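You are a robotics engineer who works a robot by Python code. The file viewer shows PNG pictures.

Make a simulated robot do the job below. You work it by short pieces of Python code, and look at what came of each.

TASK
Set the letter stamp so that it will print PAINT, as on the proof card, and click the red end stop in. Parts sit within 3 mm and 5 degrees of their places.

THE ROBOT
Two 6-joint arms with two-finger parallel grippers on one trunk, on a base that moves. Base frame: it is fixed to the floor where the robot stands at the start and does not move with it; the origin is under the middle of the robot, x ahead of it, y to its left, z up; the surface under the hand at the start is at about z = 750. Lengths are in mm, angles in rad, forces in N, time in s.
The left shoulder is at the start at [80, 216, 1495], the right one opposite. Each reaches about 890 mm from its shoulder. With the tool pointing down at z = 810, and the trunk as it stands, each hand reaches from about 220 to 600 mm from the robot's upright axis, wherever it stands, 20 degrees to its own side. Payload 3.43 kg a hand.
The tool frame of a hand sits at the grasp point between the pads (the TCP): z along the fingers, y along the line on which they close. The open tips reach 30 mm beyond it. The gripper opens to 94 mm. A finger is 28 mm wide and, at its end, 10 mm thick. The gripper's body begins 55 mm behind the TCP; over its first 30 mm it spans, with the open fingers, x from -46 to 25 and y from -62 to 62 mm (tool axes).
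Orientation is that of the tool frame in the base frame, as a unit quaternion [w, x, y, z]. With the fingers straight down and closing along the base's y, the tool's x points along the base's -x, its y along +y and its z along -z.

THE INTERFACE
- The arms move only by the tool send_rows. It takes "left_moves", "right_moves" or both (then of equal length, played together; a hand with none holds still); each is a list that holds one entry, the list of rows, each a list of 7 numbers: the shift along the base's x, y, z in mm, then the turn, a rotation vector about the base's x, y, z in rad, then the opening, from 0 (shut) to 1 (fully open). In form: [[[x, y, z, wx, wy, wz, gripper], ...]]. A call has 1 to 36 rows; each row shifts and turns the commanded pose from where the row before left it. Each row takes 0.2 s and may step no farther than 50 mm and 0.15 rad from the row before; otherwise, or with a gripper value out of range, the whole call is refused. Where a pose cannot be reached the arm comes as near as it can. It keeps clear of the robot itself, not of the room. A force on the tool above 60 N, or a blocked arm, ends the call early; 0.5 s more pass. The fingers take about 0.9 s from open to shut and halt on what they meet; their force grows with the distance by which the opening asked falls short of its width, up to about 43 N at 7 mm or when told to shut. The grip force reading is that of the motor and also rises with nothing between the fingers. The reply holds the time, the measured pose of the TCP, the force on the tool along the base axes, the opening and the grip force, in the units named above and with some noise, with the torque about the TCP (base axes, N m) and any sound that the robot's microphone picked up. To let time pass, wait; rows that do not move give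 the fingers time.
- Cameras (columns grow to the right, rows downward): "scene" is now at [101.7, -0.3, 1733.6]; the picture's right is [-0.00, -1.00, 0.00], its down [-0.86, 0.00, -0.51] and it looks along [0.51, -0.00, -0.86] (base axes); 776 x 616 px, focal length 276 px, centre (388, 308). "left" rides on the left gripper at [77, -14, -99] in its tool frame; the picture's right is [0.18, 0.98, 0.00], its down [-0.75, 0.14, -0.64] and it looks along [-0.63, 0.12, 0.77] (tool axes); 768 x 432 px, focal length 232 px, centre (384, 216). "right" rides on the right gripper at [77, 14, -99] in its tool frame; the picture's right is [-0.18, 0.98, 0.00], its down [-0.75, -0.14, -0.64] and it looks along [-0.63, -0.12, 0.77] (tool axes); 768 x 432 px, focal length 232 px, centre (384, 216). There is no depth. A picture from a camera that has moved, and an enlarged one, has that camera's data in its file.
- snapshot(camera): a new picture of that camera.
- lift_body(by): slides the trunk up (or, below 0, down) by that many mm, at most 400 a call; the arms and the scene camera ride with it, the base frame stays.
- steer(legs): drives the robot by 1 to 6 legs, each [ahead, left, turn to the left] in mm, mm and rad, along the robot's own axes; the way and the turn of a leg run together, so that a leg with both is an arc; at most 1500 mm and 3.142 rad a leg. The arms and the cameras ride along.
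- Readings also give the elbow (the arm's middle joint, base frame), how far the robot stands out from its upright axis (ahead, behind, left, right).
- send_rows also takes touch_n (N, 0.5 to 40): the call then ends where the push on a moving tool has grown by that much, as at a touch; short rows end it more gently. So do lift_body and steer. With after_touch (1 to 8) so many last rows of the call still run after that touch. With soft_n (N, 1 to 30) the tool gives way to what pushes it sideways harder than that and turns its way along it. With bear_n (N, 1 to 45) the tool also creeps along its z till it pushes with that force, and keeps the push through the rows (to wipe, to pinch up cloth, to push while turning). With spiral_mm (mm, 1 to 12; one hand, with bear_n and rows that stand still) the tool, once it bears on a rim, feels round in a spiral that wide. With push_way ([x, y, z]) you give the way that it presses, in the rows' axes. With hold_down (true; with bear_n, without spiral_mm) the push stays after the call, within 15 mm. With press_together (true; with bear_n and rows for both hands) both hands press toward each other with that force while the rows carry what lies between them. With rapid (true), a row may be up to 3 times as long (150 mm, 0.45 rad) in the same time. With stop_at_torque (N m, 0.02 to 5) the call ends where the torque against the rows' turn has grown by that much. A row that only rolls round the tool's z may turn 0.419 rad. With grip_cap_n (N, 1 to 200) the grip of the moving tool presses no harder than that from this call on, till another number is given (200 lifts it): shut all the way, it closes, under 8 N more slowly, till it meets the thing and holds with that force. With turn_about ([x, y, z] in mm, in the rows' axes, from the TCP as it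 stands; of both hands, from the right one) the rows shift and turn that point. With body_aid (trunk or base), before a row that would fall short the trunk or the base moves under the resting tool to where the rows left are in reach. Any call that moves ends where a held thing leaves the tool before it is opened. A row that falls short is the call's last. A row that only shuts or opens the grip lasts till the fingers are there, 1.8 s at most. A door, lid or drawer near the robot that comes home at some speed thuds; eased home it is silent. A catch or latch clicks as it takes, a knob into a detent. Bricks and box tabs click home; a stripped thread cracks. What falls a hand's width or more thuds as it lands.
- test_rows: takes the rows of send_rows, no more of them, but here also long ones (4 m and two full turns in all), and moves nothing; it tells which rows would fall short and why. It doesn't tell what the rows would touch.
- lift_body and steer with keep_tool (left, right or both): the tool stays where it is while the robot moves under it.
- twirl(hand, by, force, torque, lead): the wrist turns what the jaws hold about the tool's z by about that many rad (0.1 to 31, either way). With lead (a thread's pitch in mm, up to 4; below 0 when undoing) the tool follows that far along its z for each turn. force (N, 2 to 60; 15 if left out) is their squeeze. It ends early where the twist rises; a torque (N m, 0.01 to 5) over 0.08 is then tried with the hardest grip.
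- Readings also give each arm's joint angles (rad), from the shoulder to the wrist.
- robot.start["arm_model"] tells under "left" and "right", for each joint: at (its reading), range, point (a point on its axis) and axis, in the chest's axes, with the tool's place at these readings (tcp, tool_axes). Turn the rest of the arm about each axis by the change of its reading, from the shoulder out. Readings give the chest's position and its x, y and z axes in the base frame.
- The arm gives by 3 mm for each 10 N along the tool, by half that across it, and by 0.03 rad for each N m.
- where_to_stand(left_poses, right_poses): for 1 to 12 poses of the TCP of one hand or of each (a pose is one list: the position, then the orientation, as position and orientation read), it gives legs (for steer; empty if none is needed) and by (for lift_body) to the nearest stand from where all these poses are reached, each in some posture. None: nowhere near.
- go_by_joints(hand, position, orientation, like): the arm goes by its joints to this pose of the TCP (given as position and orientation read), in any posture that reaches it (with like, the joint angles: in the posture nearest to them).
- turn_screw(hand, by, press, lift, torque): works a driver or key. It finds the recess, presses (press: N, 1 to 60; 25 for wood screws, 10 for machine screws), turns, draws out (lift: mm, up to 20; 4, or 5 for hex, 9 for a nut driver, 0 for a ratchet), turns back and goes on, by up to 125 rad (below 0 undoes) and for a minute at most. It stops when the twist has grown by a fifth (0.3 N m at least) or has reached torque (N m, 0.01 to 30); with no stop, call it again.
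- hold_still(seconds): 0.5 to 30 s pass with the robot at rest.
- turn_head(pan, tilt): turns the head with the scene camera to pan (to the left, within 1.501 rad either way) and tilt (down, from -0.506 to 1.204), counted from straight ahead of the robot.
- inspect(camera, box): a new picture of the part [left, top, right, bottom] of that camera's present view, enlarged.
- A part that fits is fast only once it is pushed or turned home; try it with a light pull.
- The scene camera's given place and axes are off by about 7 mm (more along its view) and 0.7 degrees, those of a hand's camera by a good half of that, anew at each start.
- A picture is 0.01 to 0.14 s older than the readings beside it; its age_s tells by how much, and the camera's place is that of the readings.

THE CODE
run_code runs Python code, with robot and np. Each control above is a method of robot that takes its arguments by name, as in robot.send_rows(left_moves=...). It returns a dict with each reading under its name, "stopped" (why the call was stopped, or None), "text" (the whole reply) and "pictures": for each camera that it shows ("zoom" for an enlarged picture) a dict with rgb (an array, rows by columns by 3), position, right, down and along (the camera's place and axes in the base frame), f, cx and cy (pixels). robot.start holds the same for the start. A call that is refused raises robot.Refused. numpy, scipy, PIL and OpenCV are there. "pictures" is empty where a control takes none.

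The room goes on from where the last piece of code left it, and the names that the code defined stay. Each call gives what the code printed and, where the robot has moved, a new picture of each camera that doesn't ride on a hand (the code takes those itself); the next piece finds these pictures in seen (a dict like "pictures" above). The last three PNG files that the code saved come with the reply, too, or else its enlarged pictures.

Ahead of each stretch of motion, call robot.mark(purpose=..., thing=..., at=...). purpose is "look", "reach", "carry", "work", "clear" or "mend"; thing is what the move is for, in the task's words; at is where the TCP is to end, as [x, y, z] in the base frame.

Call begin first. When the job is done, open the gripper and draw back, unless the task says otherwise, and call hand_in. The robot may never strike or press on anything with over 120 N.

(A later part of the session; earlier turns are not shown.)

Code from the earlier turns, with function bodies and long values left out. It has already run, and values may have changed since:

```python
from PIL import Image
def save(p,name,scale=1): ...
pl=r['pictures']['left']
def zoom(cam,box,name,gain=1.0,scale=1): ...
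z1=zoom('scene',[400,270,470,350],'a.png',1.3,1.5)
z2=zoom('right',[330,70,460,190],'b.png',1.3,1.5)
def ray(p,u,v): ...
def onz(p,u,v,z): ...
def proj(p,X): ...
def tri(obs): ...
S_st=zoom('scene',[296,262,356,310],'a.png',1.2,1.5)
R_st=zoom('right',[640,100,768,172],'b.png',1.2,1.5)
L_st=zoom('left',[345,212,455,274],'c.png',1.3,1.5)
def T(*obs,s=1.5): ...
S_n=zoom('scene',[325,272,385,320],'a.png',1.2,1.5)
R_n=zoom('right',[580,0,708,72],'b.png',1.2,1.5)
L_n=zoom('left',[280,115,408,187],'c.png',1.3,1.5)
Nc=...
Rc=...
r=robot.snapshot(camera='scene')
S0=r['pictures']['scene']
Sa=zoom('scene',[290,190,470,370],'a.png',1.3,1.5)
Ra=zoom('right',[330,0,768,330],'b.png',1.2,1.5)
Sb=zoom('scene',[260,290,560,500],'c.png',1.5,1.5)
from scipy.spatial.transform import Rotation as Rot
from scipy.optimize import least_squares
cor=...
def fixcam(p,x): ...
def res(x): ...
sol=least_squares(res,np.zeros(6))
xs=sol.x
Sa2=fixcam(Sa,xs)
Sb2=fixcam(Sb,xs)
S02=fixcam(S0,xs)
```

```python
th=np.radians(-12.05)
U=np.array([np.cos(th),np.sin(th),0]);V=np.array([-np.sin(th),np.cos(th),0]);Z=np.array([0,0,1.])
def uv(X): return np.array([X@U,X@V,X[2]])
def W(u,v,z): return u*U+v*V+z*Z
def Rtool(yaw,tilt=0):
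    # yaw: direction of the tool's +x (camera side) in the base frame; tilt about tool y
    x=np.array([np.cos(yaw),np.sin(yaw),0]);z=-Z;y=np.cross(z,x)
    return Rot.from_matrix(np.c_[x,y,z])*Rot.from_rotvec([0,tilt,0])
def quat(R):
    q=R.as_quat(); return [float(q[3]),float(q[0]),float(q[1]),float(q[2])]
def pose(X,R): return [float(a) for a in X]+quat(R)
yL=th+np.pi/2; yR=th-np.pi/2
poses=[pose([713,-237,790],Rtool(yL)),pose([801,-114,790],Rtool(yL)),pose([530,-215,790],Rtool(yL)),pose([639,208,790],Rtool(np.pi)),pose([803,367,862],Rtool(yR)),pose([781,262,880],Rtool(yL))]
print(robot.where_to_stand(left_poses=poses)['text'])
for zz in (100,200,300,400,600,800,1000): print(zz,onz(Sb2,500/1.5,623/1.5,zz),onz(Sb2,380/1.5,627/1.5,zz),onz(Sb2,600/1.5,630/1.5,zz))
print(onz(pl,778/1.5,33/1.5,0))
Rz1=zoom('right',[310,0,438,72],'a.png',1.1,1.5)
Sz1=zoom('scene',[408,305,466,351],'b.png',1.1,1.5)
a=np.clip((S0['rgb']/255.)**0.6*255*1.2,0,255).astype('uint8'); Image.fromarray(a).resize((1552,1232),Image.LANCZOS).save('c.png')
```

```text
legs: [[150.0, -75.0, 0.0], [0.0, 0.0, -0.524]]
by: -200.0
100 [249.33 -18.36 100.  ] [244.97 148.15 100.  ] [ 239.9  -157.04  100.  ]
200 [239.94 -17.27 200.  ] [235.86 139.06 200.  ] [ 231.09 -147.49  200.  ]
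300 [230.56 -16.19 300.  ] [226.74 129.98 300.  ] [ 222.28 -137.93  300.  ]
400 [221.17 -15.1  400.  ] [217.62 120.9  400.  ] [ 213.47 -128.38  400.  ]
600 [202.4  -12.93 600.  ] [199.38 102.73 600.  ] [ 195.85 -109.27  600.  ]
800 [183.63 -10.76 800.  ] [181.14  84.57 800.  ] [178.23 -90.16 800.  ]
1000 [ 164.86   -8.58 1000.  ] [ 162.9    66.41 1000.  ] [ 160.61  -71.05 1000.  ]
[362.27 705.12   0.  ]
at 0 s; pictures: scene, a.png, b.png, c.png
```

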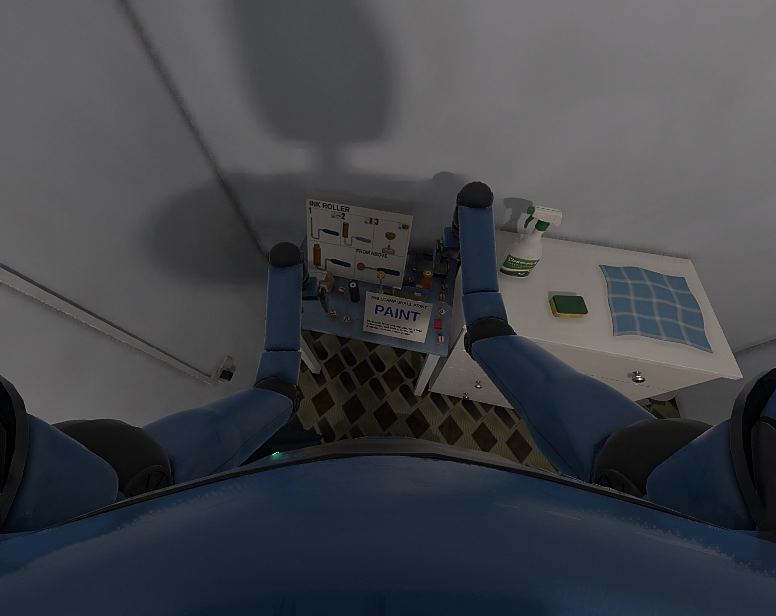

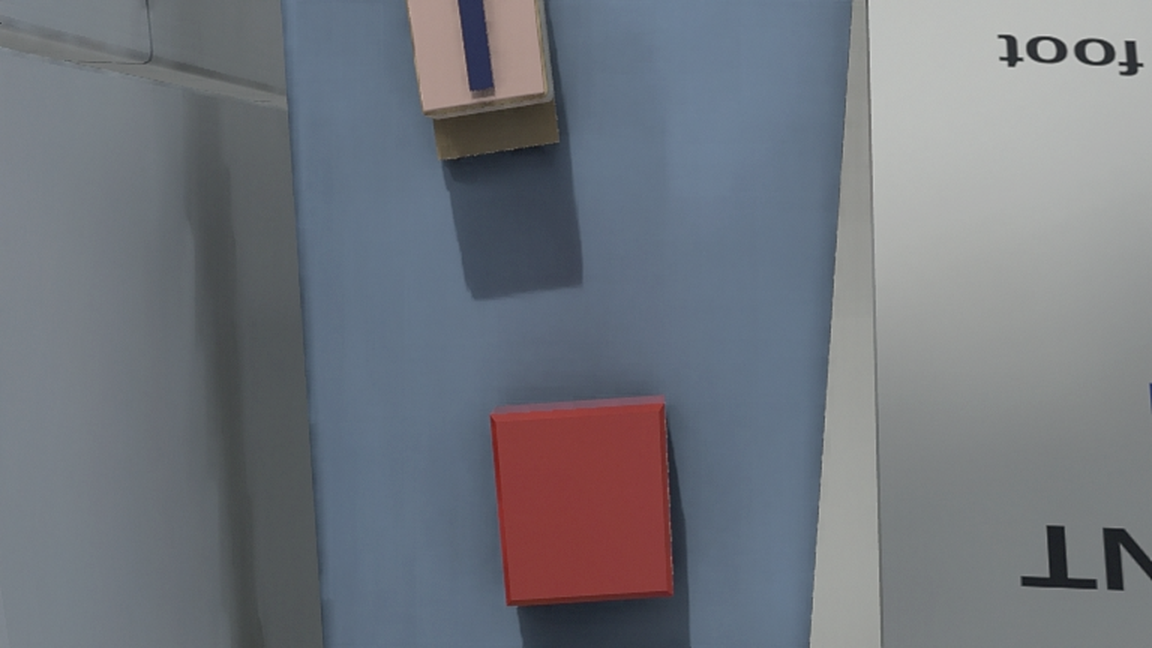

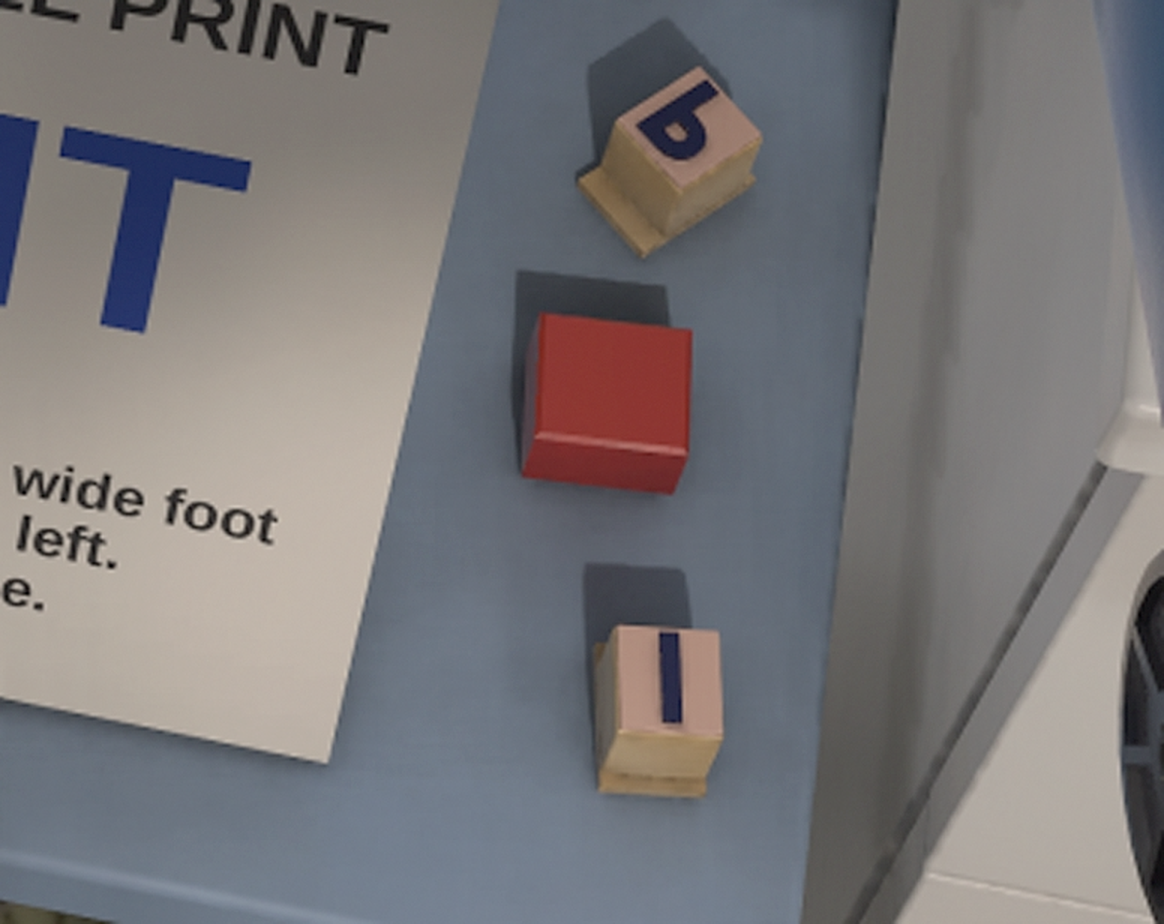

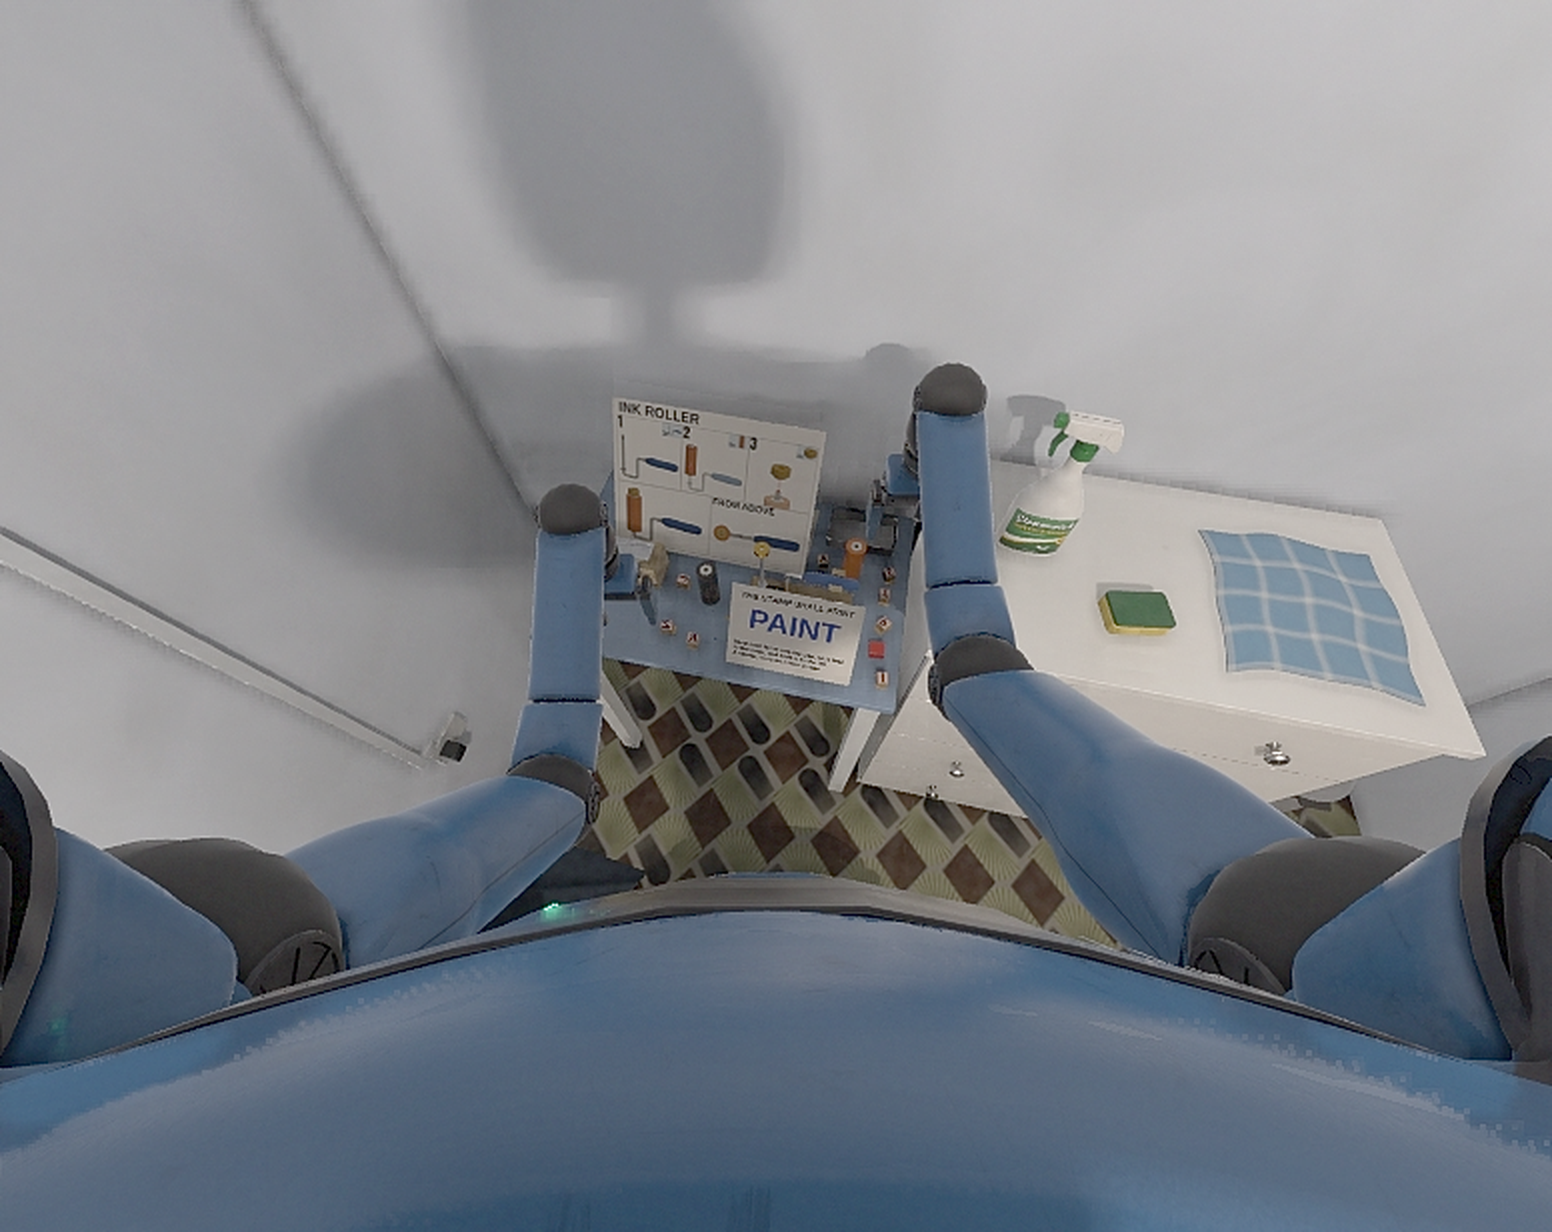

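```python
Sz2=fixcam(Sz1,xs)
for a,b in [((534,438),(666,402)),((688,455),(490,414)),((693,329),(507,606)),((540,313),(674,595))]: print('red',T((Sz2,*a),(Rz1,*b)), onz(Rz1,b[0]/1.5,b[1]/1.5,770))
print('red bottom',onz(Sz2,522/1.5,476/1.5,750),onz(Sz2,675/1.5,493/1.5,750))
def top(p,pts,z=774):
    P=np.array([onz(p,a/1.5,b/1.5,z) for a,b in pts]); c=P.mean(0)
    d=(P[0]+P[1]-P[2]-P[3])/2; e=(P[1]-P[0]+P[2]-P[3])/2
    print(c,uv(c),'yaw',np.degrees(np.arctan2(d[1],d[0])).round(1),np.degrees(np.arctan2(e[1],e[0])).round(1),np.linalg.norm(d).round(1),np.linalg.norm(e).round(1))
    return c,np.arctan2(d[1],d[0])
B={}
B['T']=top(z2,[(433,337),(491,335),(493,392),(437,394)])
B['P']=top(z2,[(443,97),(489,143),(442,194),(396,146)])
B['A']=top(z2,[(849,549),(796,555),(795,503),(849,498)])
B['E']=top(z2,[(488,519),(443,538),(417,494),(463,475)])
B['I']=top(Sz2,[(617,626),(720,630),(722,738),(617,732)])
B['red']=top(Rz1,[(674,595),(507,606),(490,412),(666,400)],770)
Np=np.array([c[0] for c in Nc]); d=(Np[0]+Np[3]-Np[1]-Np[2]); B['N']=(Np.mean(0),np.arctan2(d[1],d[0])); print(B['N'],uv(B['N'][0]))
AM=robot.start['arm_model']
def fk(q,hand='left'):
    m=AM[hand]; R=np.eye(3); t=np.zeros(3); pts=[]
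    for i in range(7):
        a=np.array(m['axis'][i]);p=np.array(m['point'][i]); pts.append(R@p+t)
        if np.linalg.norm(a)<0.5: continue
        Ri=Rot.from_rotvec(a/np.linalg.norm(a)*(q[i]-m['at'][i])).as_matrix()
        t=R@(p-Ri@p)+t; R=R@Ri
    return R@np.array(m['tcp'])+t, R@np.array(m['tool_axes']).T, pts
def ik(X,R,chest,head,hand='left',q0=None):
    Rc=Rot.from_rotvec([0,0,head]); Xc=Rc.inv().apply(np.array(X,float)-chest); Rr=(Rc.inv()*R)
    q0=np.array(AM[hand]['at'] if q0 is None else q0)
    def f(q):
        p,Rm,_=fk(q,hand); return np.r_[p-Xc,200*(Rot.from_matrix(Rm)*Rr.inv()).as_rotvec(),q[2]]
    s=least_squares(f,q0); pts=fk(s.x,hand)[2]
    return s.x,round(np.linalg.norm(s.fun),1),[Rc.apply(p)+chest for p in pts]
for (bu,bv,hd,cz) in [(210,-20,-12,1350),(215,-20,-25,1360),(200,0,-30,1360)]:
    print(bu,bv,hd,cz)
    for n,X in [('T',W(747,-84,790)),('Tup',W(747,-84,965)),('A',W(807,55,790)),('I',W(560,-100,790)),('Iup',W(560,-100,965)),('mid',W(680,190,965)),('N',W(582,337,790)),('Nup',W(582,337,900)),('gap',W(710,420,862)),('gapup',W(710,420,930)),('end',W(710,525,862))]:
        q,e,pts=ik(X,Rtool(yL),W(bu,bv,cz),np.radians(hd)); print('  ',n,q,e,uv(pts[3]))
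```

```text
red (array([ 576.77, -192.45,  767.9 ]), [0.2, 0.2]) [ 576.71 -192.26  770.  ]
red (array([ 572.9 , -222.2 ,  768.09]), [0.0, 0.0]) [ 572.82 -222.01  770.  ]
red (array([ 600.52, -225.93,  768.15]), [0.2, 0.2]) [ 600.37 -225.6   770.  ]
red (array([ 604.45, -196.18,  767.54]), [0.2, 0.2]) [ 604.22 -195.96  770.  ]
red bottom [ 577.21 -193.02  750.  ] [ 573.45 -222.94  750.  ]
[ 713.52 -236.97  774.  ] [747.27 -82.79 774.  ] yaw 170.8 81.4 20.5 20.2
[ 643.1  -228.61  774.  ] [676.66 -89.32 774.  ] yaw 122.5 35.3 21.2 19.6
[ 801.05 -114.26  774.  ] [807.25  55.49 774.  ] yaw -1.2 -93.9 22.4 20.4
[ 766.63 -252.6   774.  ] [802.47 -86.99 774.  ] yaw 15.7 -76.3 20.6 19.3
[ 522.43 -212.35  774.  ] [555.25 -98.6  774.  ] yaw -5.4 -93.1 22.1 19.6
[ 588.4  -208.93  770.  ] [619.05 -81.49 770.  ] yaw -7.6 -97.4 28.0 29.9
(array([639.08, 208.03, 773.95]), np.float64(-1.6828274323837045)) [581.57 336.86 773.95]
210 -20 -12 1350
   T [-0.55  0.56 -0.    0.91  0.   -1.47 -1.02] 0.0 [ 480.51   78.96 1062.88]
   Tup [-0.55  0.59 -0.    1.41  0.   -2.01 -1.02] 0.0 [ 488.     74.4  1069.94]
   A [-0.27  0.56 -0.    0.91  0.   -1.47 -1.31] 0.0 [ 505.61  136.97 1062.96]
   I [-0.83  0.12  0.    1.56  0.   -1.69 -0.74] 0.0 [344.26 135.9  995.08]
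   Iup [-0.83  0.25  0.    1.97  0.   -2.22 -0.74] 0.0 [ 373.99  103.43 1008.11]
   mid [-0.02  0.22  0.    2.    0.   -2.23 -1.56] 0.0 [ 406.18  194.02 1005.16]
   N [ 0.45 -0.09  0.    1.8  -0.   -1.72 -2.02] 0.0 [294.34 198.01 985.97]
   Nup [ 0.45 -0.03  0.    2.09 -0.   -2.06 -2.02] 0.0 [314.55 207.78 987.  ]
   gap [ 0.49  0.35 -0.    1.47 -0.   -1.82 -2.06] 0.0 [ 430.69  271.02 1023.01]
   gapup [ 0.49  0.4  -0.    1.62 -0.   -2.02 -2.06] 0.0 [ 443.5   277.85 1030.52]
   end [ 0.66  0.53 -0.    1.19 -0.   -1.72 -2.24] 0.0 [ 458.52  328.08 1055.99]
215 -20 -25 1360
   T [-0.34  0.36 -0.    1.2   0.   -1.56 -1.01] 0.0 [ 478.76   85.35 1034.43]
   Tup [-0.34  0.43 -0.    1.65  0.   -2.08 -1.01] 0.0 [ 497.66   73.44 1046.6 ]
   A [-0.02  0.36 -0.    1.2   0.   -1.56 -1.32] 0.0 [ 499.42  132.43 1034.66]
   I [-0.67 -0.02  0.    1.7   0.   -1.68 -0.68] 0.0 [359.67 149.12 997.15]
   Iup [-0.67  0.11  0.    2.12  0.   -2.23 -0.68] 0.0 [ 388.8   112.91 1004.01]
   mid [ 0.28  0.08  0.    2.15  0.   -2.24 -1.62] 0.0 [ 408.3   175.8  1002.24]
   N [ 0.83 -0.18  0.    1.86 -0.   -1.68 -2.17] 0.0 [318.16 156.64 996.97]
   Nup [ 0.83 -0.13 -0.    2.16 -0.   -2.03 -2.17] 0.0 [333.96 167.45 996.03]
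   gap [ 0.82  0.26  0.    1.58 -0.   -1.84 -2.16] 0.0 [ 447.61  243.86 1019.35]
   gapup [ 0.82  0.3  -0.    1.73 -0.   -2.04 -2.16] 0.0 [ 460.65  252.61 1025.69]
   end [ 0.99  0.45 -0.    1.29 -0.   -1.74 -2.33] 0.0 [ 479.28  304.48 1050.27]
200 0 -30 1360
   T [-0.27  0.37  0.    1.18  0.   -1.56 -0.99] 0.0 [ 481.69   89.47 1036.28]
   Tup [-0.27  0.44 -0.    1.64  0.   -2.08 -0.99] 0.0 [ 499.63   77.75 1048.23]
   A [ 0.05  0.37  0.    1.19  0.   -1.56 -1.31] 0.0 [ 500.87  137.74 1035.12]
   I [-0.6  -0.    0.    1.68  0.   -1.68 -0.66] 0.0 [364.04 152.57 997.67]
   Iup [-0.6   0.12  0.    2.11  0.   -2.23 -0.66] 0.0 [ 392.12  116.4  1005.12]
   mid [ 0.34  0.08  0.    2.16 -0.   -2.24 -1.6 ] 0.0 [ 408.2   182.41 1001.97]
   N [ 0.89 -0.19 -0.    1.87 -0.   -1.68 -2.15] 0.0 [314.37 162.32 997.45]
   Nup [ 0.89 -0.14  0.    2.17 -0.   -2.03 -2.15] 0.0 [330.34 172.75 996.21]
   gap [ 0.89  0.24  0.    1.6  -0.   -1.84 -2.15] 0.0 [ 445.42  247.73 1017.39]
   gapup [ 0.89  0.29 -0.    1.75 -0.   -2.04 -2.15] 0.0 [ 458.96  256.54 1023.63]
   end [ 1.07  0.43 -0.    1.32 -0.   -1.75 -2.32] 0.0 [ 477.22  306.98 1046.4 ]
at 0 s; pictures: none, as the robot has not moved
```

```python
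GL=fixcam(zoom('scene',[275,250,355,320],'a.png',1.4,1.5),xs)
GR=fixcam(zoom('scene',[420,200,510,280],'b.png',1.4,1.5),xs)
a=np.clip((pl['rgb']/255.)**0.6*255*1.2,0,255).astype('uint8'); Image.fromarray(a).resize((1536,864),Image.LANCZOS).save('c.png')
```

```text
at 0 s; pictures: a.png, b.png, c.png
```

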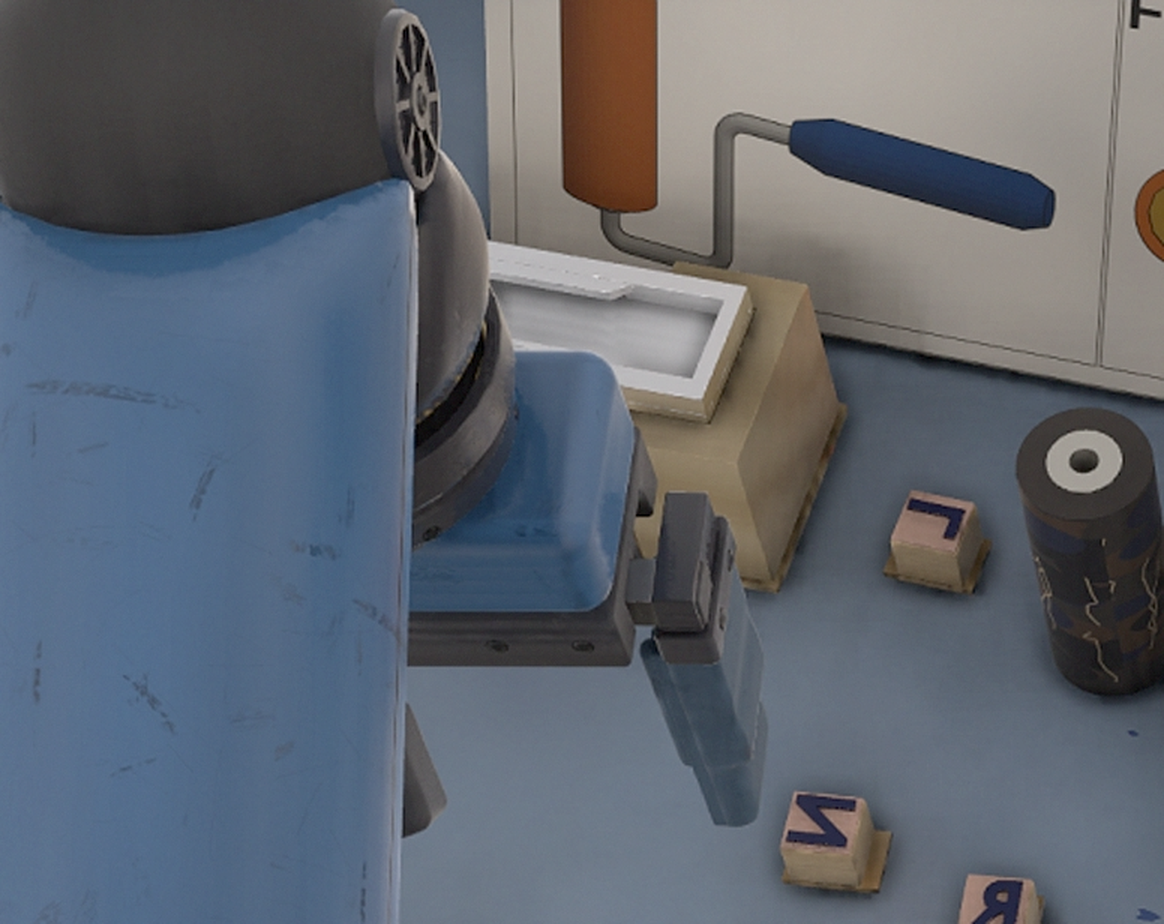

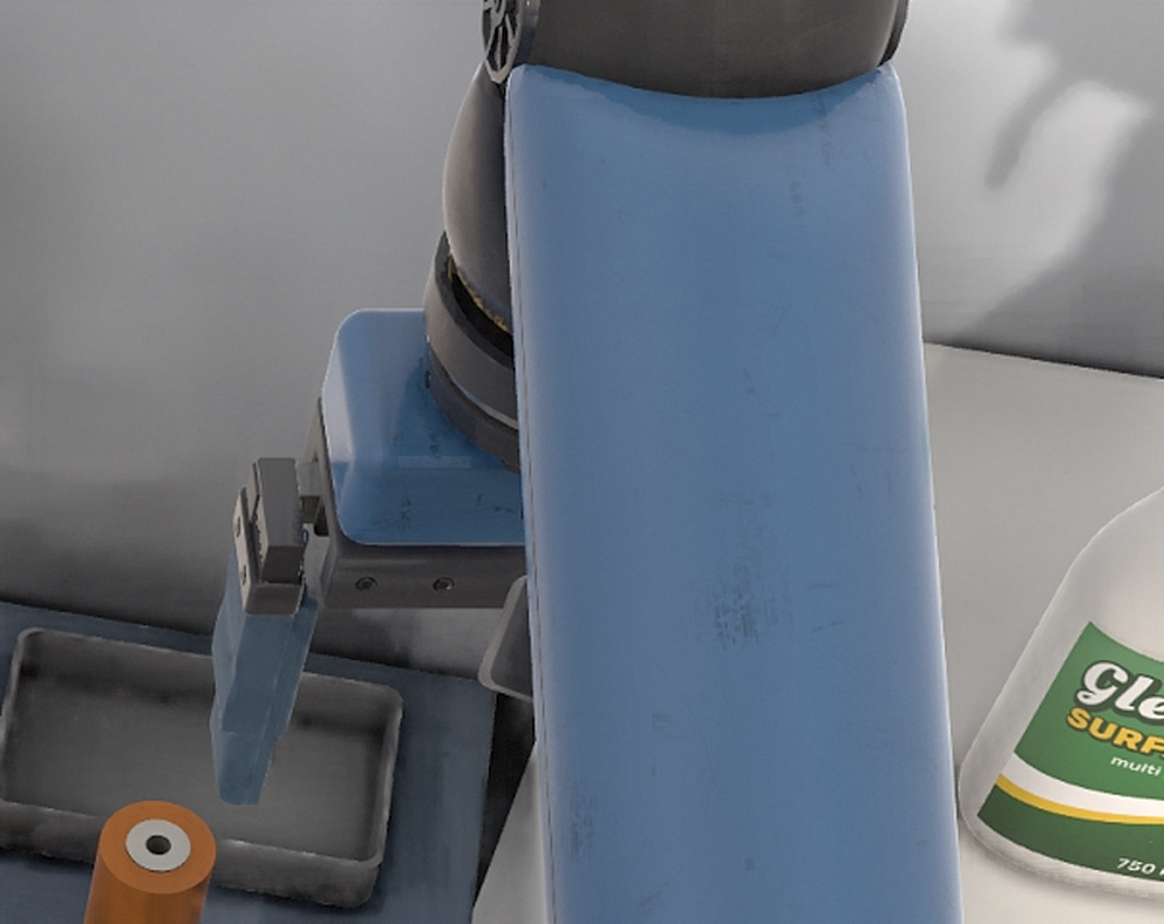

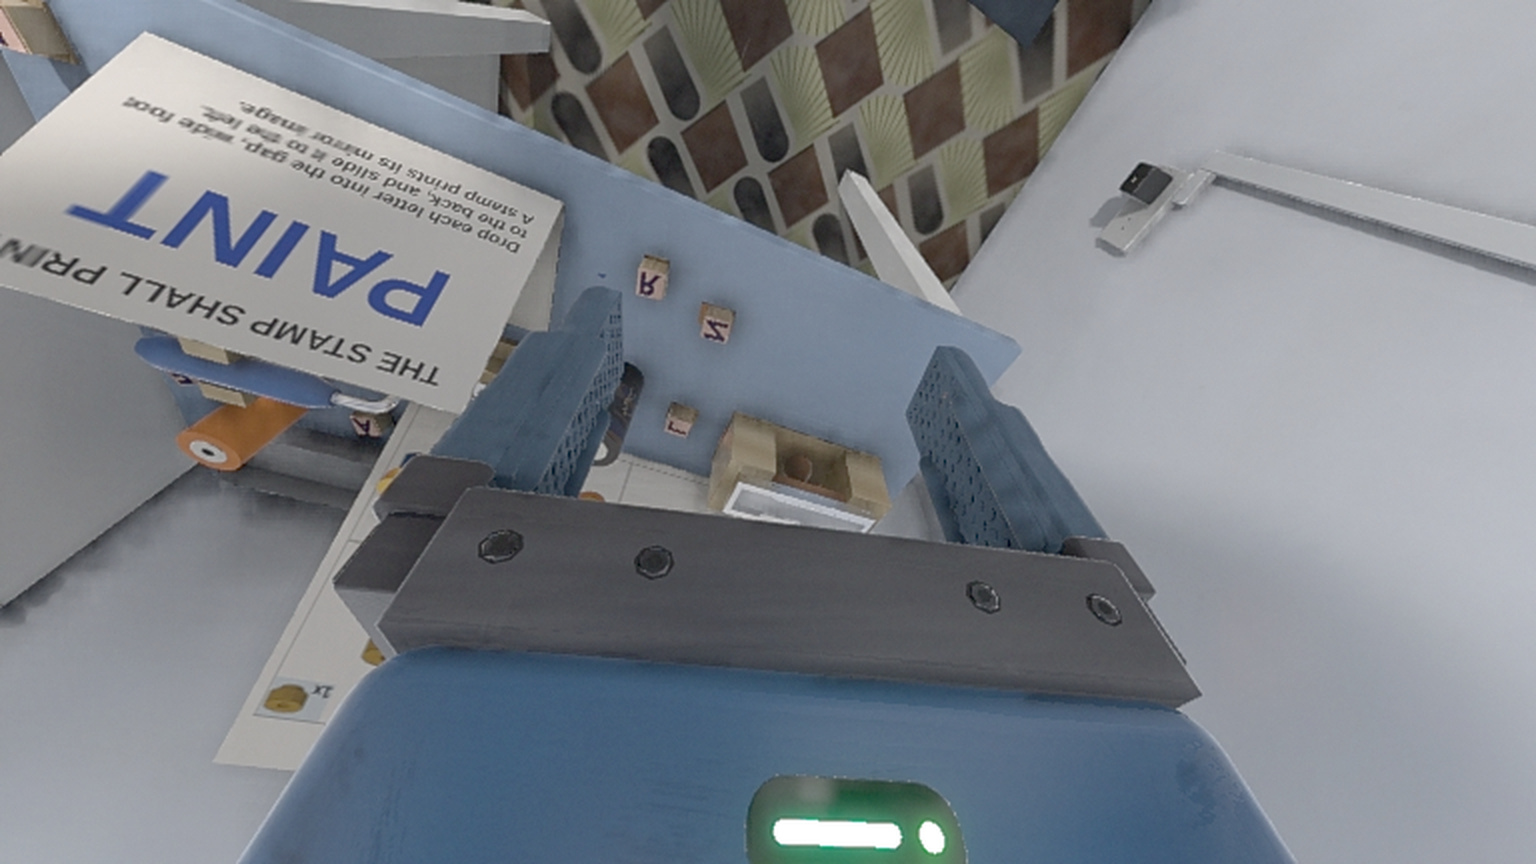

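```python
def Rq(q): return Rot.from_quat([q[1],q[2],q[3],q[0]])
st=robot.start
def totool(X,r,hand='left'): return Rq(r[hand+'_orientation']).inv().apply(np.array(X)-np.array(r[hand+'_position']))
def camtool(p,r,hand='left'):
    R=Rq(r[hand+'_orientation']).inv(); q=dict(p)
    for k in('right','down','along'): q[k]=R.apply(p[k])
    q['position']=totool(p['position'],r,hand); return q
def onax(p,u,v,ax,val):
    o,d=ray(p,u,v); return o+d*(val-o[ax])/d[ax]
plt_=camtool(pl,st); GLt=camtool(GL,st); GRt=camtool(GR,st,'right')
print({k:v for k,v in plt_.items() if k!='rgb'})
for n,a in [('plate low L',(469,488)),('plate low R',(1114,563)),('plate hi L',(379,627)),('plate hi R',(1201,696))]: print(n,onax(plt_,a[0]/2,a[1]/2,0,25))
for n,a,y in [('tipL',(621,291),-47),('tipL2',(622,362),-47),('tipR',(937,349),47),('tipR2',(906,412),47),('padR top',(1005,545),47),('padL top',(545,492),-47)]: print(n,onax(plt_,a[0]/2,a[1]/2,1,y))
print('plate corner',tri([(plt_,469/2,488/2),(GLt,630/1.5,666/1.5)]))
print('screw',tri([(plt_,501/2,545/2),(GLt,582/1.5,646/1.5)]))
for a in [(445,805),(408,835),(410,705)]: print('cam',[onax(GLt,a[0]/1.5,a[1]/1.5,2,zz) for zz in (-90,-110,-130)])
for a in [(480,678),(520,580),(533,700)]: print('camR',[onax(GRt,a[0]/1.5,a[1]/1.5,2,zz) for zz in (-90,-110,-130)])
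for a in [(600,355),(600,545),(632,425),(655,490)]: print('body',onax(GLt,a[0]/1.5,a[1]/1.5,1,-47))
# cabinet top edge
for zz in (860,870,880,890): print(zz,uv(onz(Sz2,1097/1.5,455/1.5,zz)),uv(onz(Ra,236/1.5,5/1.5,zz)),uv(onz(Ra,312/1.5,520/1.5,zz)),uv(onz(fixcam(z1,xs),915/1.5,290/1.5,zz)))
Ca=zoom('right',[230,0,430,280],'a.png',1.0,2)
Cb=fixcam(zoom('scene',[430,270,510,370],'b.png',1.2,1.5),xs)
Cc=zoom('left',[0,130,240,310],'c.png',1.2,1.5)
```

```text
{'position': array([ 76.43, -12.55, -99.4 ]), 'right': array([0.18, 0.98, 0.  ]), 'down': array([-0.75,  0.14, -0.64]), 'along': array([-0.63,  0.12,  0.77]), 'f': 232.1, 'cx': 384.0, 'cy': 216.0, 'age_s': 0.08}
plate low L [ 25.   -43.1  -57.27]
plate low R [ 25.    52.17 -56.69]
plate hi L [ 25.   -42.76 -76.24]
plate hi R [ 25.    51.97 -76.05]
tipL [  9.69 -47.    39.97]
tipL2 [-16.25 -47.    39.69]
tipR [19.52 47.   17.54]
tipR2 [-3.97 47.   18.11]
padR top [ 10.72  47.   -43.65]
padL top [ -7.04 -47.   -29.58]
plate corner (array([ 25.09, -43.01, -57.39]), [0.0, 0.0])
screw (array([ 25.85, -35.04, -66.19]), [0.3, 0.3])
cam [array([ 77.51, -19.66, -90.  ]), array([  88.92,  -26.35, -110.  ]), array([ 100.34,  -33.05, -130.  ])]
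cam [array([ 84.27, -13.39, -90.  ]), array([  95.47,  -20.29, -110.  ]), array([ 106.66,  -27.18, -130.  ])]
cam [array([ 54.43,  -9.32, -90.  ]), array([  66.58,  -16.35, -110.  ]), array([  78.73,  -23.37, -130.  ])]
camR [array([ 73.87,  20.74, -90.  ]), array([  90.89,   27.32, -110.  ]), array([ 107.91,   33.9 , -130.  ])]
camR [array([ 45.65,   8.15, -90.  ]), array([  63.72,   15.2 , -110.  ]), array([  81.78,   22.25, -130.  ])]
camR [array([ 80.05,   9.99, -90.  ]), array([  96.85,   16.97, -110.  ]), array([ 113.64,   23.96, -130.  ])]
body [  -7.16  -47.   -123.91]
body [  25.99  -47.   -104.93]
body [-10.6  -47.   -95.06]
body [-10.51 -47.   -71.43]
860 [ 573.01 -157.29  860.  ] [ 563.2  -160.21  860.  ] [1024.49 -161.46  860.  ] [ 712.02 -151.98  860.  ]
870 [ 567.55 -155.27  870.  ] [ 563.6  -157.58  870.  ] [1011.69 -158.79  870.  ] [ 704.97 -150.02  870.  ]
880 [ 562.09 -153.26  880.  ] [ 563.99 -154.94  880.  ] [ 998.89 -156.12  880.  ] [ 697.93 -148.07  880.  ]
890 [ 556.63 -151.25  890.  ] [ 564.38 -152.31  890.  ] [ 986.09 -153.46  890.  ] [ 690.88 -146.12  890.  ]
at 0 s; pictures: a.png, b.png, c.png
```

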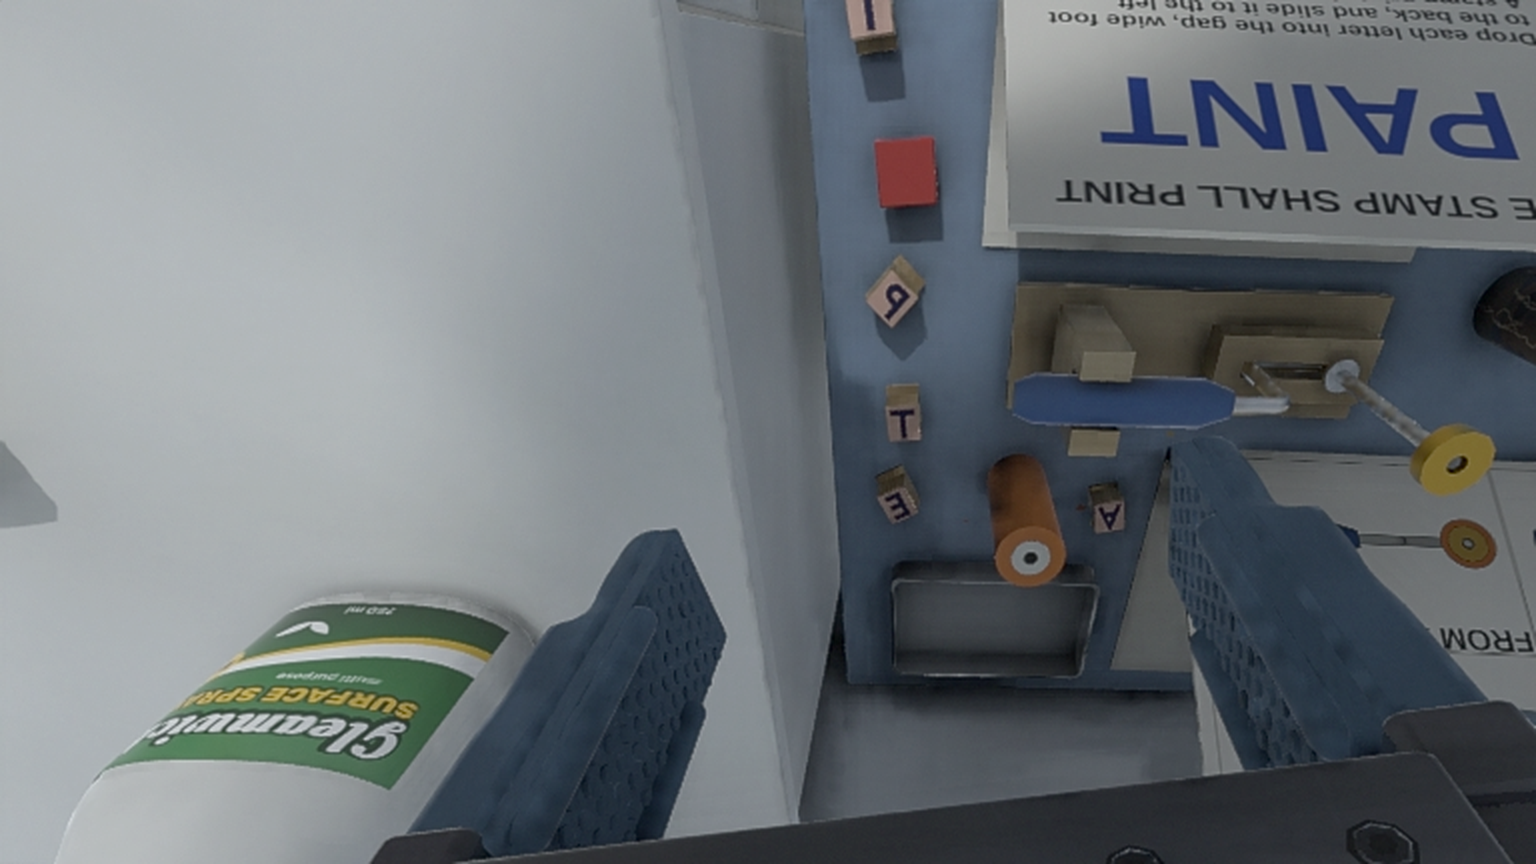

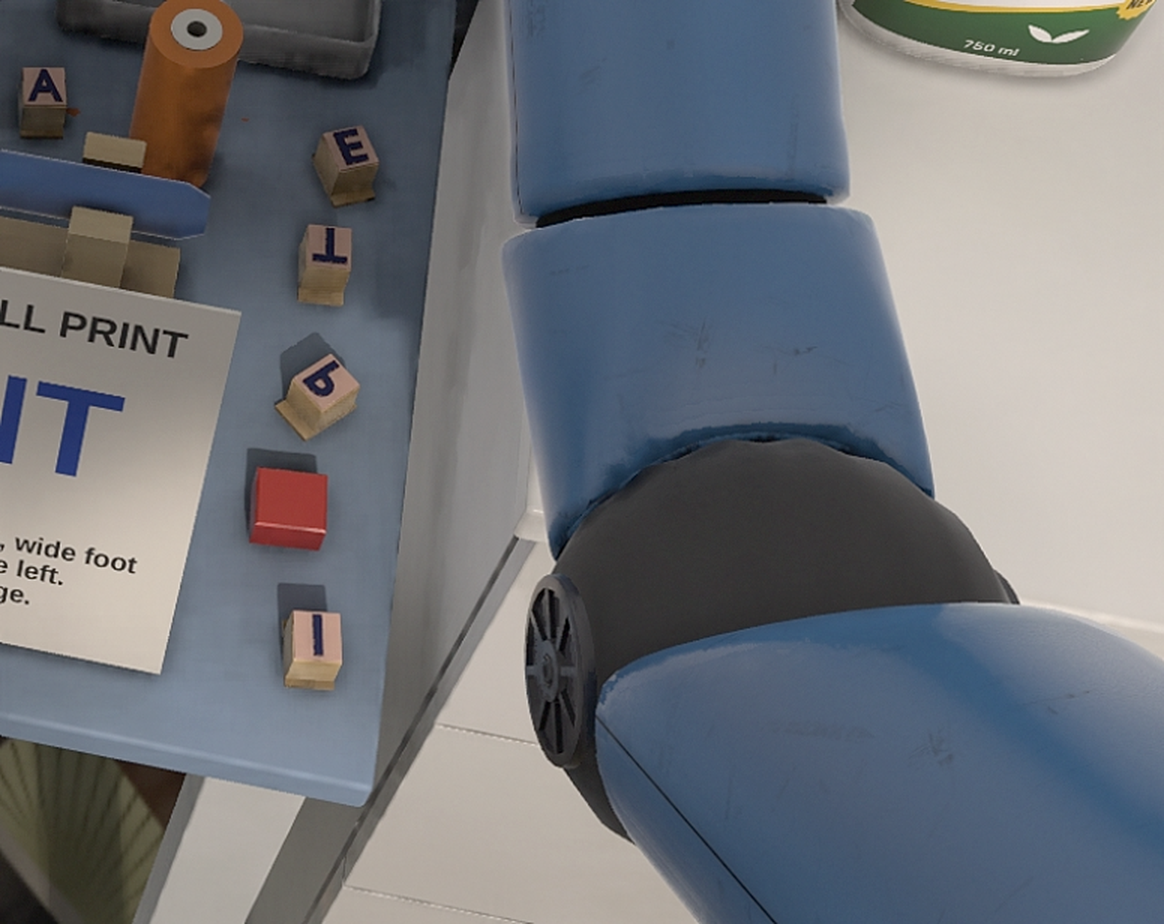

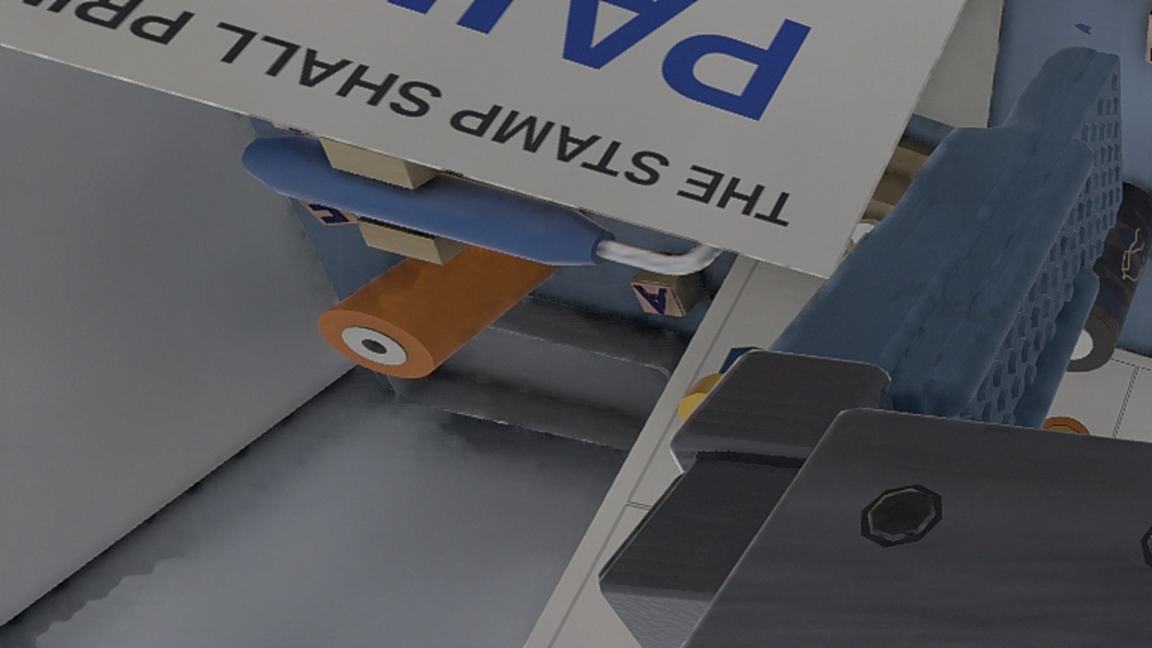

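```python
zoom('scene',[220,380,400,490],'a.png',1.8,1)
zoom('left',[440,0,640,150],'b.png',1.6,1)
def rows_to(p0,R0,p1,R1,g,n=1):
    w=(R1*R0.inv()).as_rotvec()/n; d=(np.array(p1)-np.array(p0))/n
    return [[*map(float,d),*map(float,w),g] for _ in range(n)]
stand=W(215,-20,1415); hd=np.radians(-25)
def equiv(X,R):
    Rc=Rot.from_rotvec([0,0,-hd]); return Rc.apply(X-stand)+np.array(st['chest position']),Rc*R
p=np.array(st['left_position']);R=Rq(st['left_orientation']);rows=[]
seq=[('Tup',W(747,-84,965),yL),('T',W(747,-84,788),yL),('A',W(807,55,788),yL),('I',W(555,-100,788),yL),('Iup',W(555,-100,965),yL),('mid',W(700,190,965),np.pi),('N',W(582,337,788),np.pi),('Nup',W(582,337,900),np.pi),('gap',W(710,420,862),yR),('gapup',W(710,420,930),yR),('end',W(710,525,862),yR)]
for n,X,y in seq:
    print(n,ik(X,Rtool(y),stand,hd)[:2])
    p1,R1=equiv(X,Rtool(y)); rows+=rows_to(p,R,p1,R1,0.5); p,R=p1,R1
print(robot.test_rows(left_moves=[rows])['text'])
p=np.array(st['right_position']);R=Rq(st['right_orientation'])
print(robot.test_rows(right_moves=[rows_to(p,R,[330,-420,1005],Rtool(np.pi-0.5),1.0)])['text'])
```

```text
Tup (array([-0.34,  0.38,  0.  ,  1.55,  0.  , -1.93, -1.01]), np.float64(0.0))
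T (array([-0.34,  0.41,  0.  ,  0.95,  0.  , -1.35, -1.01]), np.float64(0.0))
A (array([-0.02,  0.41,  0.  ,  0.94,  0.  , -1.35, -1.32]), np.float64(0.0))
I (array([-0.68, -0.01, -0.  ,  1.51,  0.  , -1.5 , -0.67]), np.float64(0.0))
Iup (array([-0.68,  0.03,  0.  ,  2.03,  0.  , -2.06, -0.67]), np.float64(0.0))
mid (array([ 0.28,  0.07, -0.  ,  1.99,  0.  , -2.05,  0.16]), np.float64(0.0))
N (array([ 0.83, -0.16,  0.  ,  1.67, -0.  , -1.5 , -0.39]), np.float64(0.0))
Nup (array([ 0.83, -0.17,  0.  ,  2.02, -0.  , -1.85, -0.39]), np.float64(0.0))
gap (array([ 0.82,  0.25,  0.  ,  1.42, -0.  , -1.67,  0.98]), np.float64(0.0))
gapup (array([ 0.82,  0.26, -0.  ,  1.61, -0.  , -1.88,  0.98]), np.float64(0.0))
end (array([ 0.99,  0.46, -0.  ,  1.11, -0.  , -1.56,  0.81]), np.float64(0.0))
left hand would fall short: row 5, 6 (row 5: joint 5 at its end (1 is at the shoulder); short by 15.0 mm and 0.0 rad; another posture of the arm reaches the last pose; with body_aid the robot looks for a place from which the rows are in reach)
right hand would fall short: row 1 (row 1: joint 5 at its end (1 is at the shoulder); short by 349.0 mm and 0.454 rad; another posture of the arm reaches the last pose; with body_aid the robot looks for a place from which the rows are in reach)
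at 0 s; pictures: scene, a.png, b.png
```

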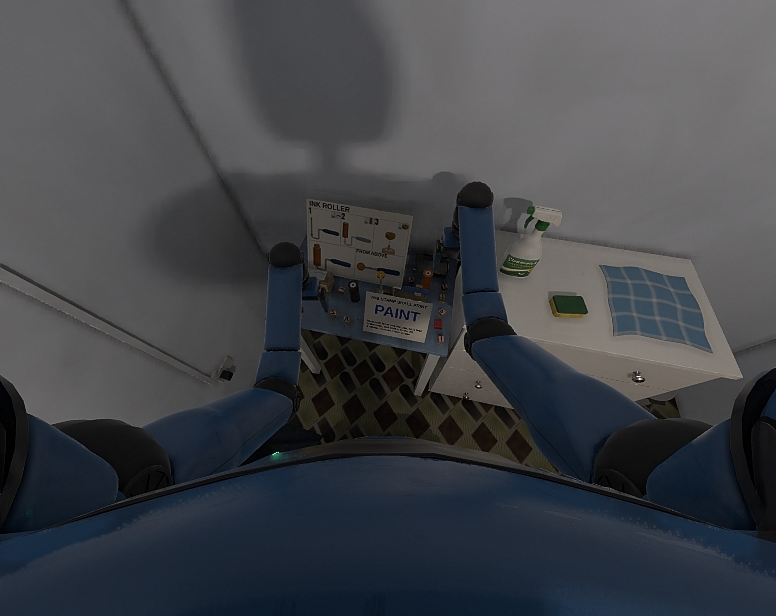

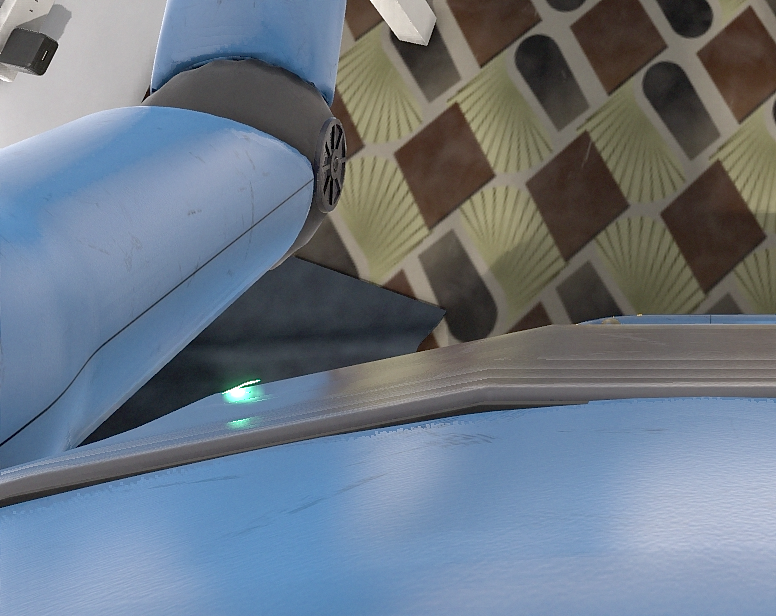

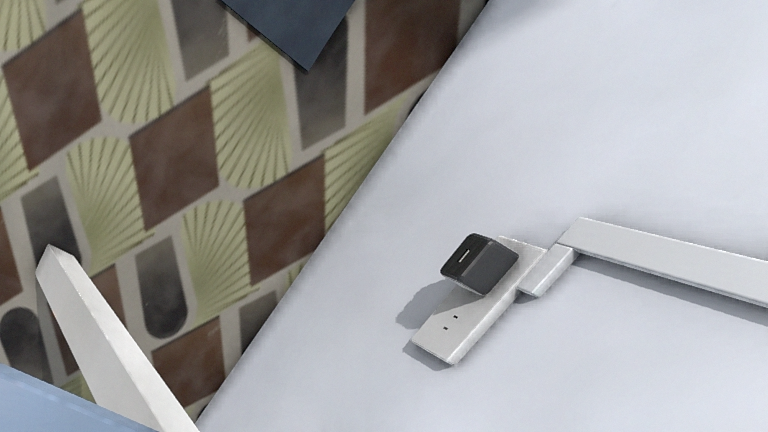

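```python
from scipy.spatial.transform import Slerp
from scipy.ndimage import gaussian_filter1d
last=dict(st)
def upd(r,show=True):
    global last
    for k,v in r.items():
        if k!='pictures': last[k]=v
    if show:
        p=np.array(last['left_position']);R=Rq(last['left_orientation']).as_matrix()
        print('stop',r.get('stopped'),'| L',uv(p),'yaw',np.degrees(np.arctan2(R[1,0],R[0,0])).round(1),'z',uv(R[:,2]).round(3).tolist(),'F',uv(np.array(last['left_contact_force'])),'g',last['left_grip_width'],last['left_finger_force'],'chest',last['chest position'],'t',last['time'])
        ex=[l for l in r['text'].split('\n') if not any(l.startswith(k) for k in st.keys())]
        if ex: print('  ',ex)
    return r
def cur(hand='left'): return np.array(last[hand+'_position'],float),Rq(last[hand+'_orientation'])
def plan(wps,hand='left',step=42,ang=0.13,blend=20,n=None,g0=None,start=None):
    """wps: list of (pos,Rot,grip). Smooth rows through them."""
    p0,R0=start if start else cur(hand)
    g0=last[hand+'_grip_width']/94 if g0 is None else g0
    P=np.array([p0]+[w[0] for w in wps],float);Rs=Rot.concatenate([R0]+[w[1] for w in wps]);G=np.array([g0]+[w[2] for w in wps])
    c=[max(np.linalg.norm(P[i+1]-P[i])/step,(Rs[i+1]*Rs[i].inv()).magnitude()/ang,1e-3) for i in range(len(wps))]
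    s=np.r_[0,np.cumsum(c)];L=s[-1]
    if n is None: n=int(np.ceil(L+1.2))
    w=np.ones(n)
    if n>=4: w[0]=w[-1]=0.45;w[1]=w[-2]=0.95
    elif n==3: w[0]=w[-1]=0.6
    ss=np.clip(np.cumsum(w)/w.sum()*L,0,L)
    sl=Slerp(s,Rs);h=blend/step;rows=[];pp,Rp=p0,R0;path=[]
    for x in ss:
        hh=min(h,x,L-x);xx=np.linspace(x-hh,x+hh,11)
        p=np.array([np.interp(xx,s,P[:,k]).mean() for k in range(3)]);R=sl(x)
        rows.append([*map(float,p-pp),*map(float,(R*Rp.inv()).as_rotvec()),float(np.clip(np.interp(x,s,G),0,1))]);pp,Rp=p,R;path.append((p,R))
    plan.path=path
    return rows
obs0=dict(st)
Rpark=Rtool(np.pi-0.6,-0.25); print(Rpark.as_matrix()[:,2])
pL,RL=equiv(W(747,-84,925),Rtool(np.radians(81)))
rl=plan([(pL,RL,0.46)],n=12); rr=plan([([365,-440,1010],Rpark,1.0)],'right',n=12)
t=robot.test_rows(left_moves=[rl],right_moves=[rr]); print(pL,t['text'])
if 'short' not in t['text']:
    robot.mark(purpose='reach',thing='letter T',at=[713,-237,790])
    upd(robot.send_rows(left_moves=[rl],right_moves=[rr])); print(last['stands out'],last['right_position'],last['robot x, y, heading'])
```

```text
[ 0.2  -0.14 -0.97]
[ 534.21   57.15 1003.9 ] every row is in reach
stop None | L [ 510.5   167.87 1004.1 ] yaw 105.7 z [0.001, 0.002, -1.0] F [ 0.09  0.53 -0.9 ] g 42.5 0.2 chest [1.1, 0.1, 1493.9] t 3.3
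   ["left joints allow a turn about the tool's z of: [1.92, -3.84]", "right joints allow a turn about the tool's z of: [2.967, -2.793]"]
[588.0, 332.0, 304.0, 502.0] [364.1, -441.9, 1010.6] [3.6, -2.5, -0.001]
at 3 s; pictures: scene
```

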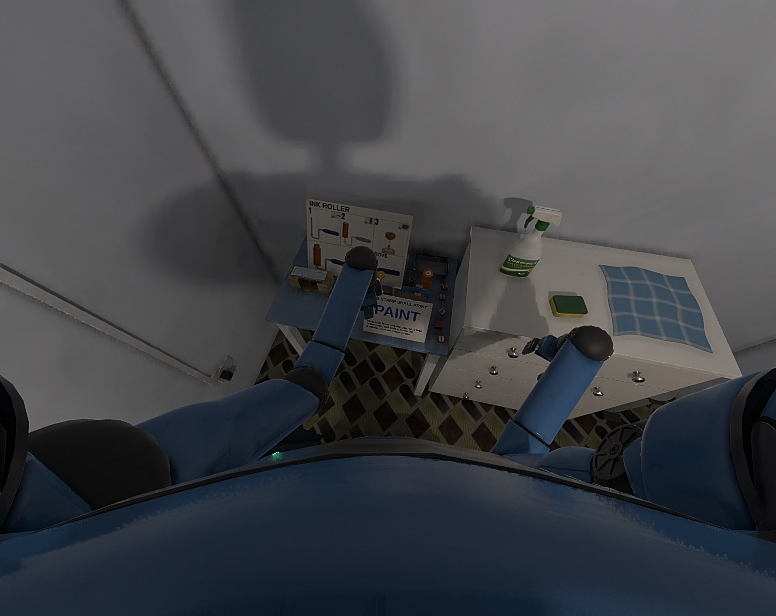

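```python
S_st2=fixcam(zoom('scene',[280,255,338,301],'a.png',1.1,1.5),xs)
G2=fixcam(zoom('scene',[330,245,430,325],'b.png',1.4,1.5),xs)
r=robot.snapshot(camera='right'); pr1=r['pictures']['right']
def bright(p,name,scale=1.5,gain=1.2):
    a=np.clip((p['rgb']/255.)**0.7*255*gain,0,255).astype('uint8'); im=Image.fromarray(a); im.resize((int(im.width*scale),int(im.height*scale)),Image.LANCZOS).save(name)
bright(pr1,'c.png')
obs1=dict(last)
```

```text
at 3 s; pictures: a.png, b.png, c.png
```

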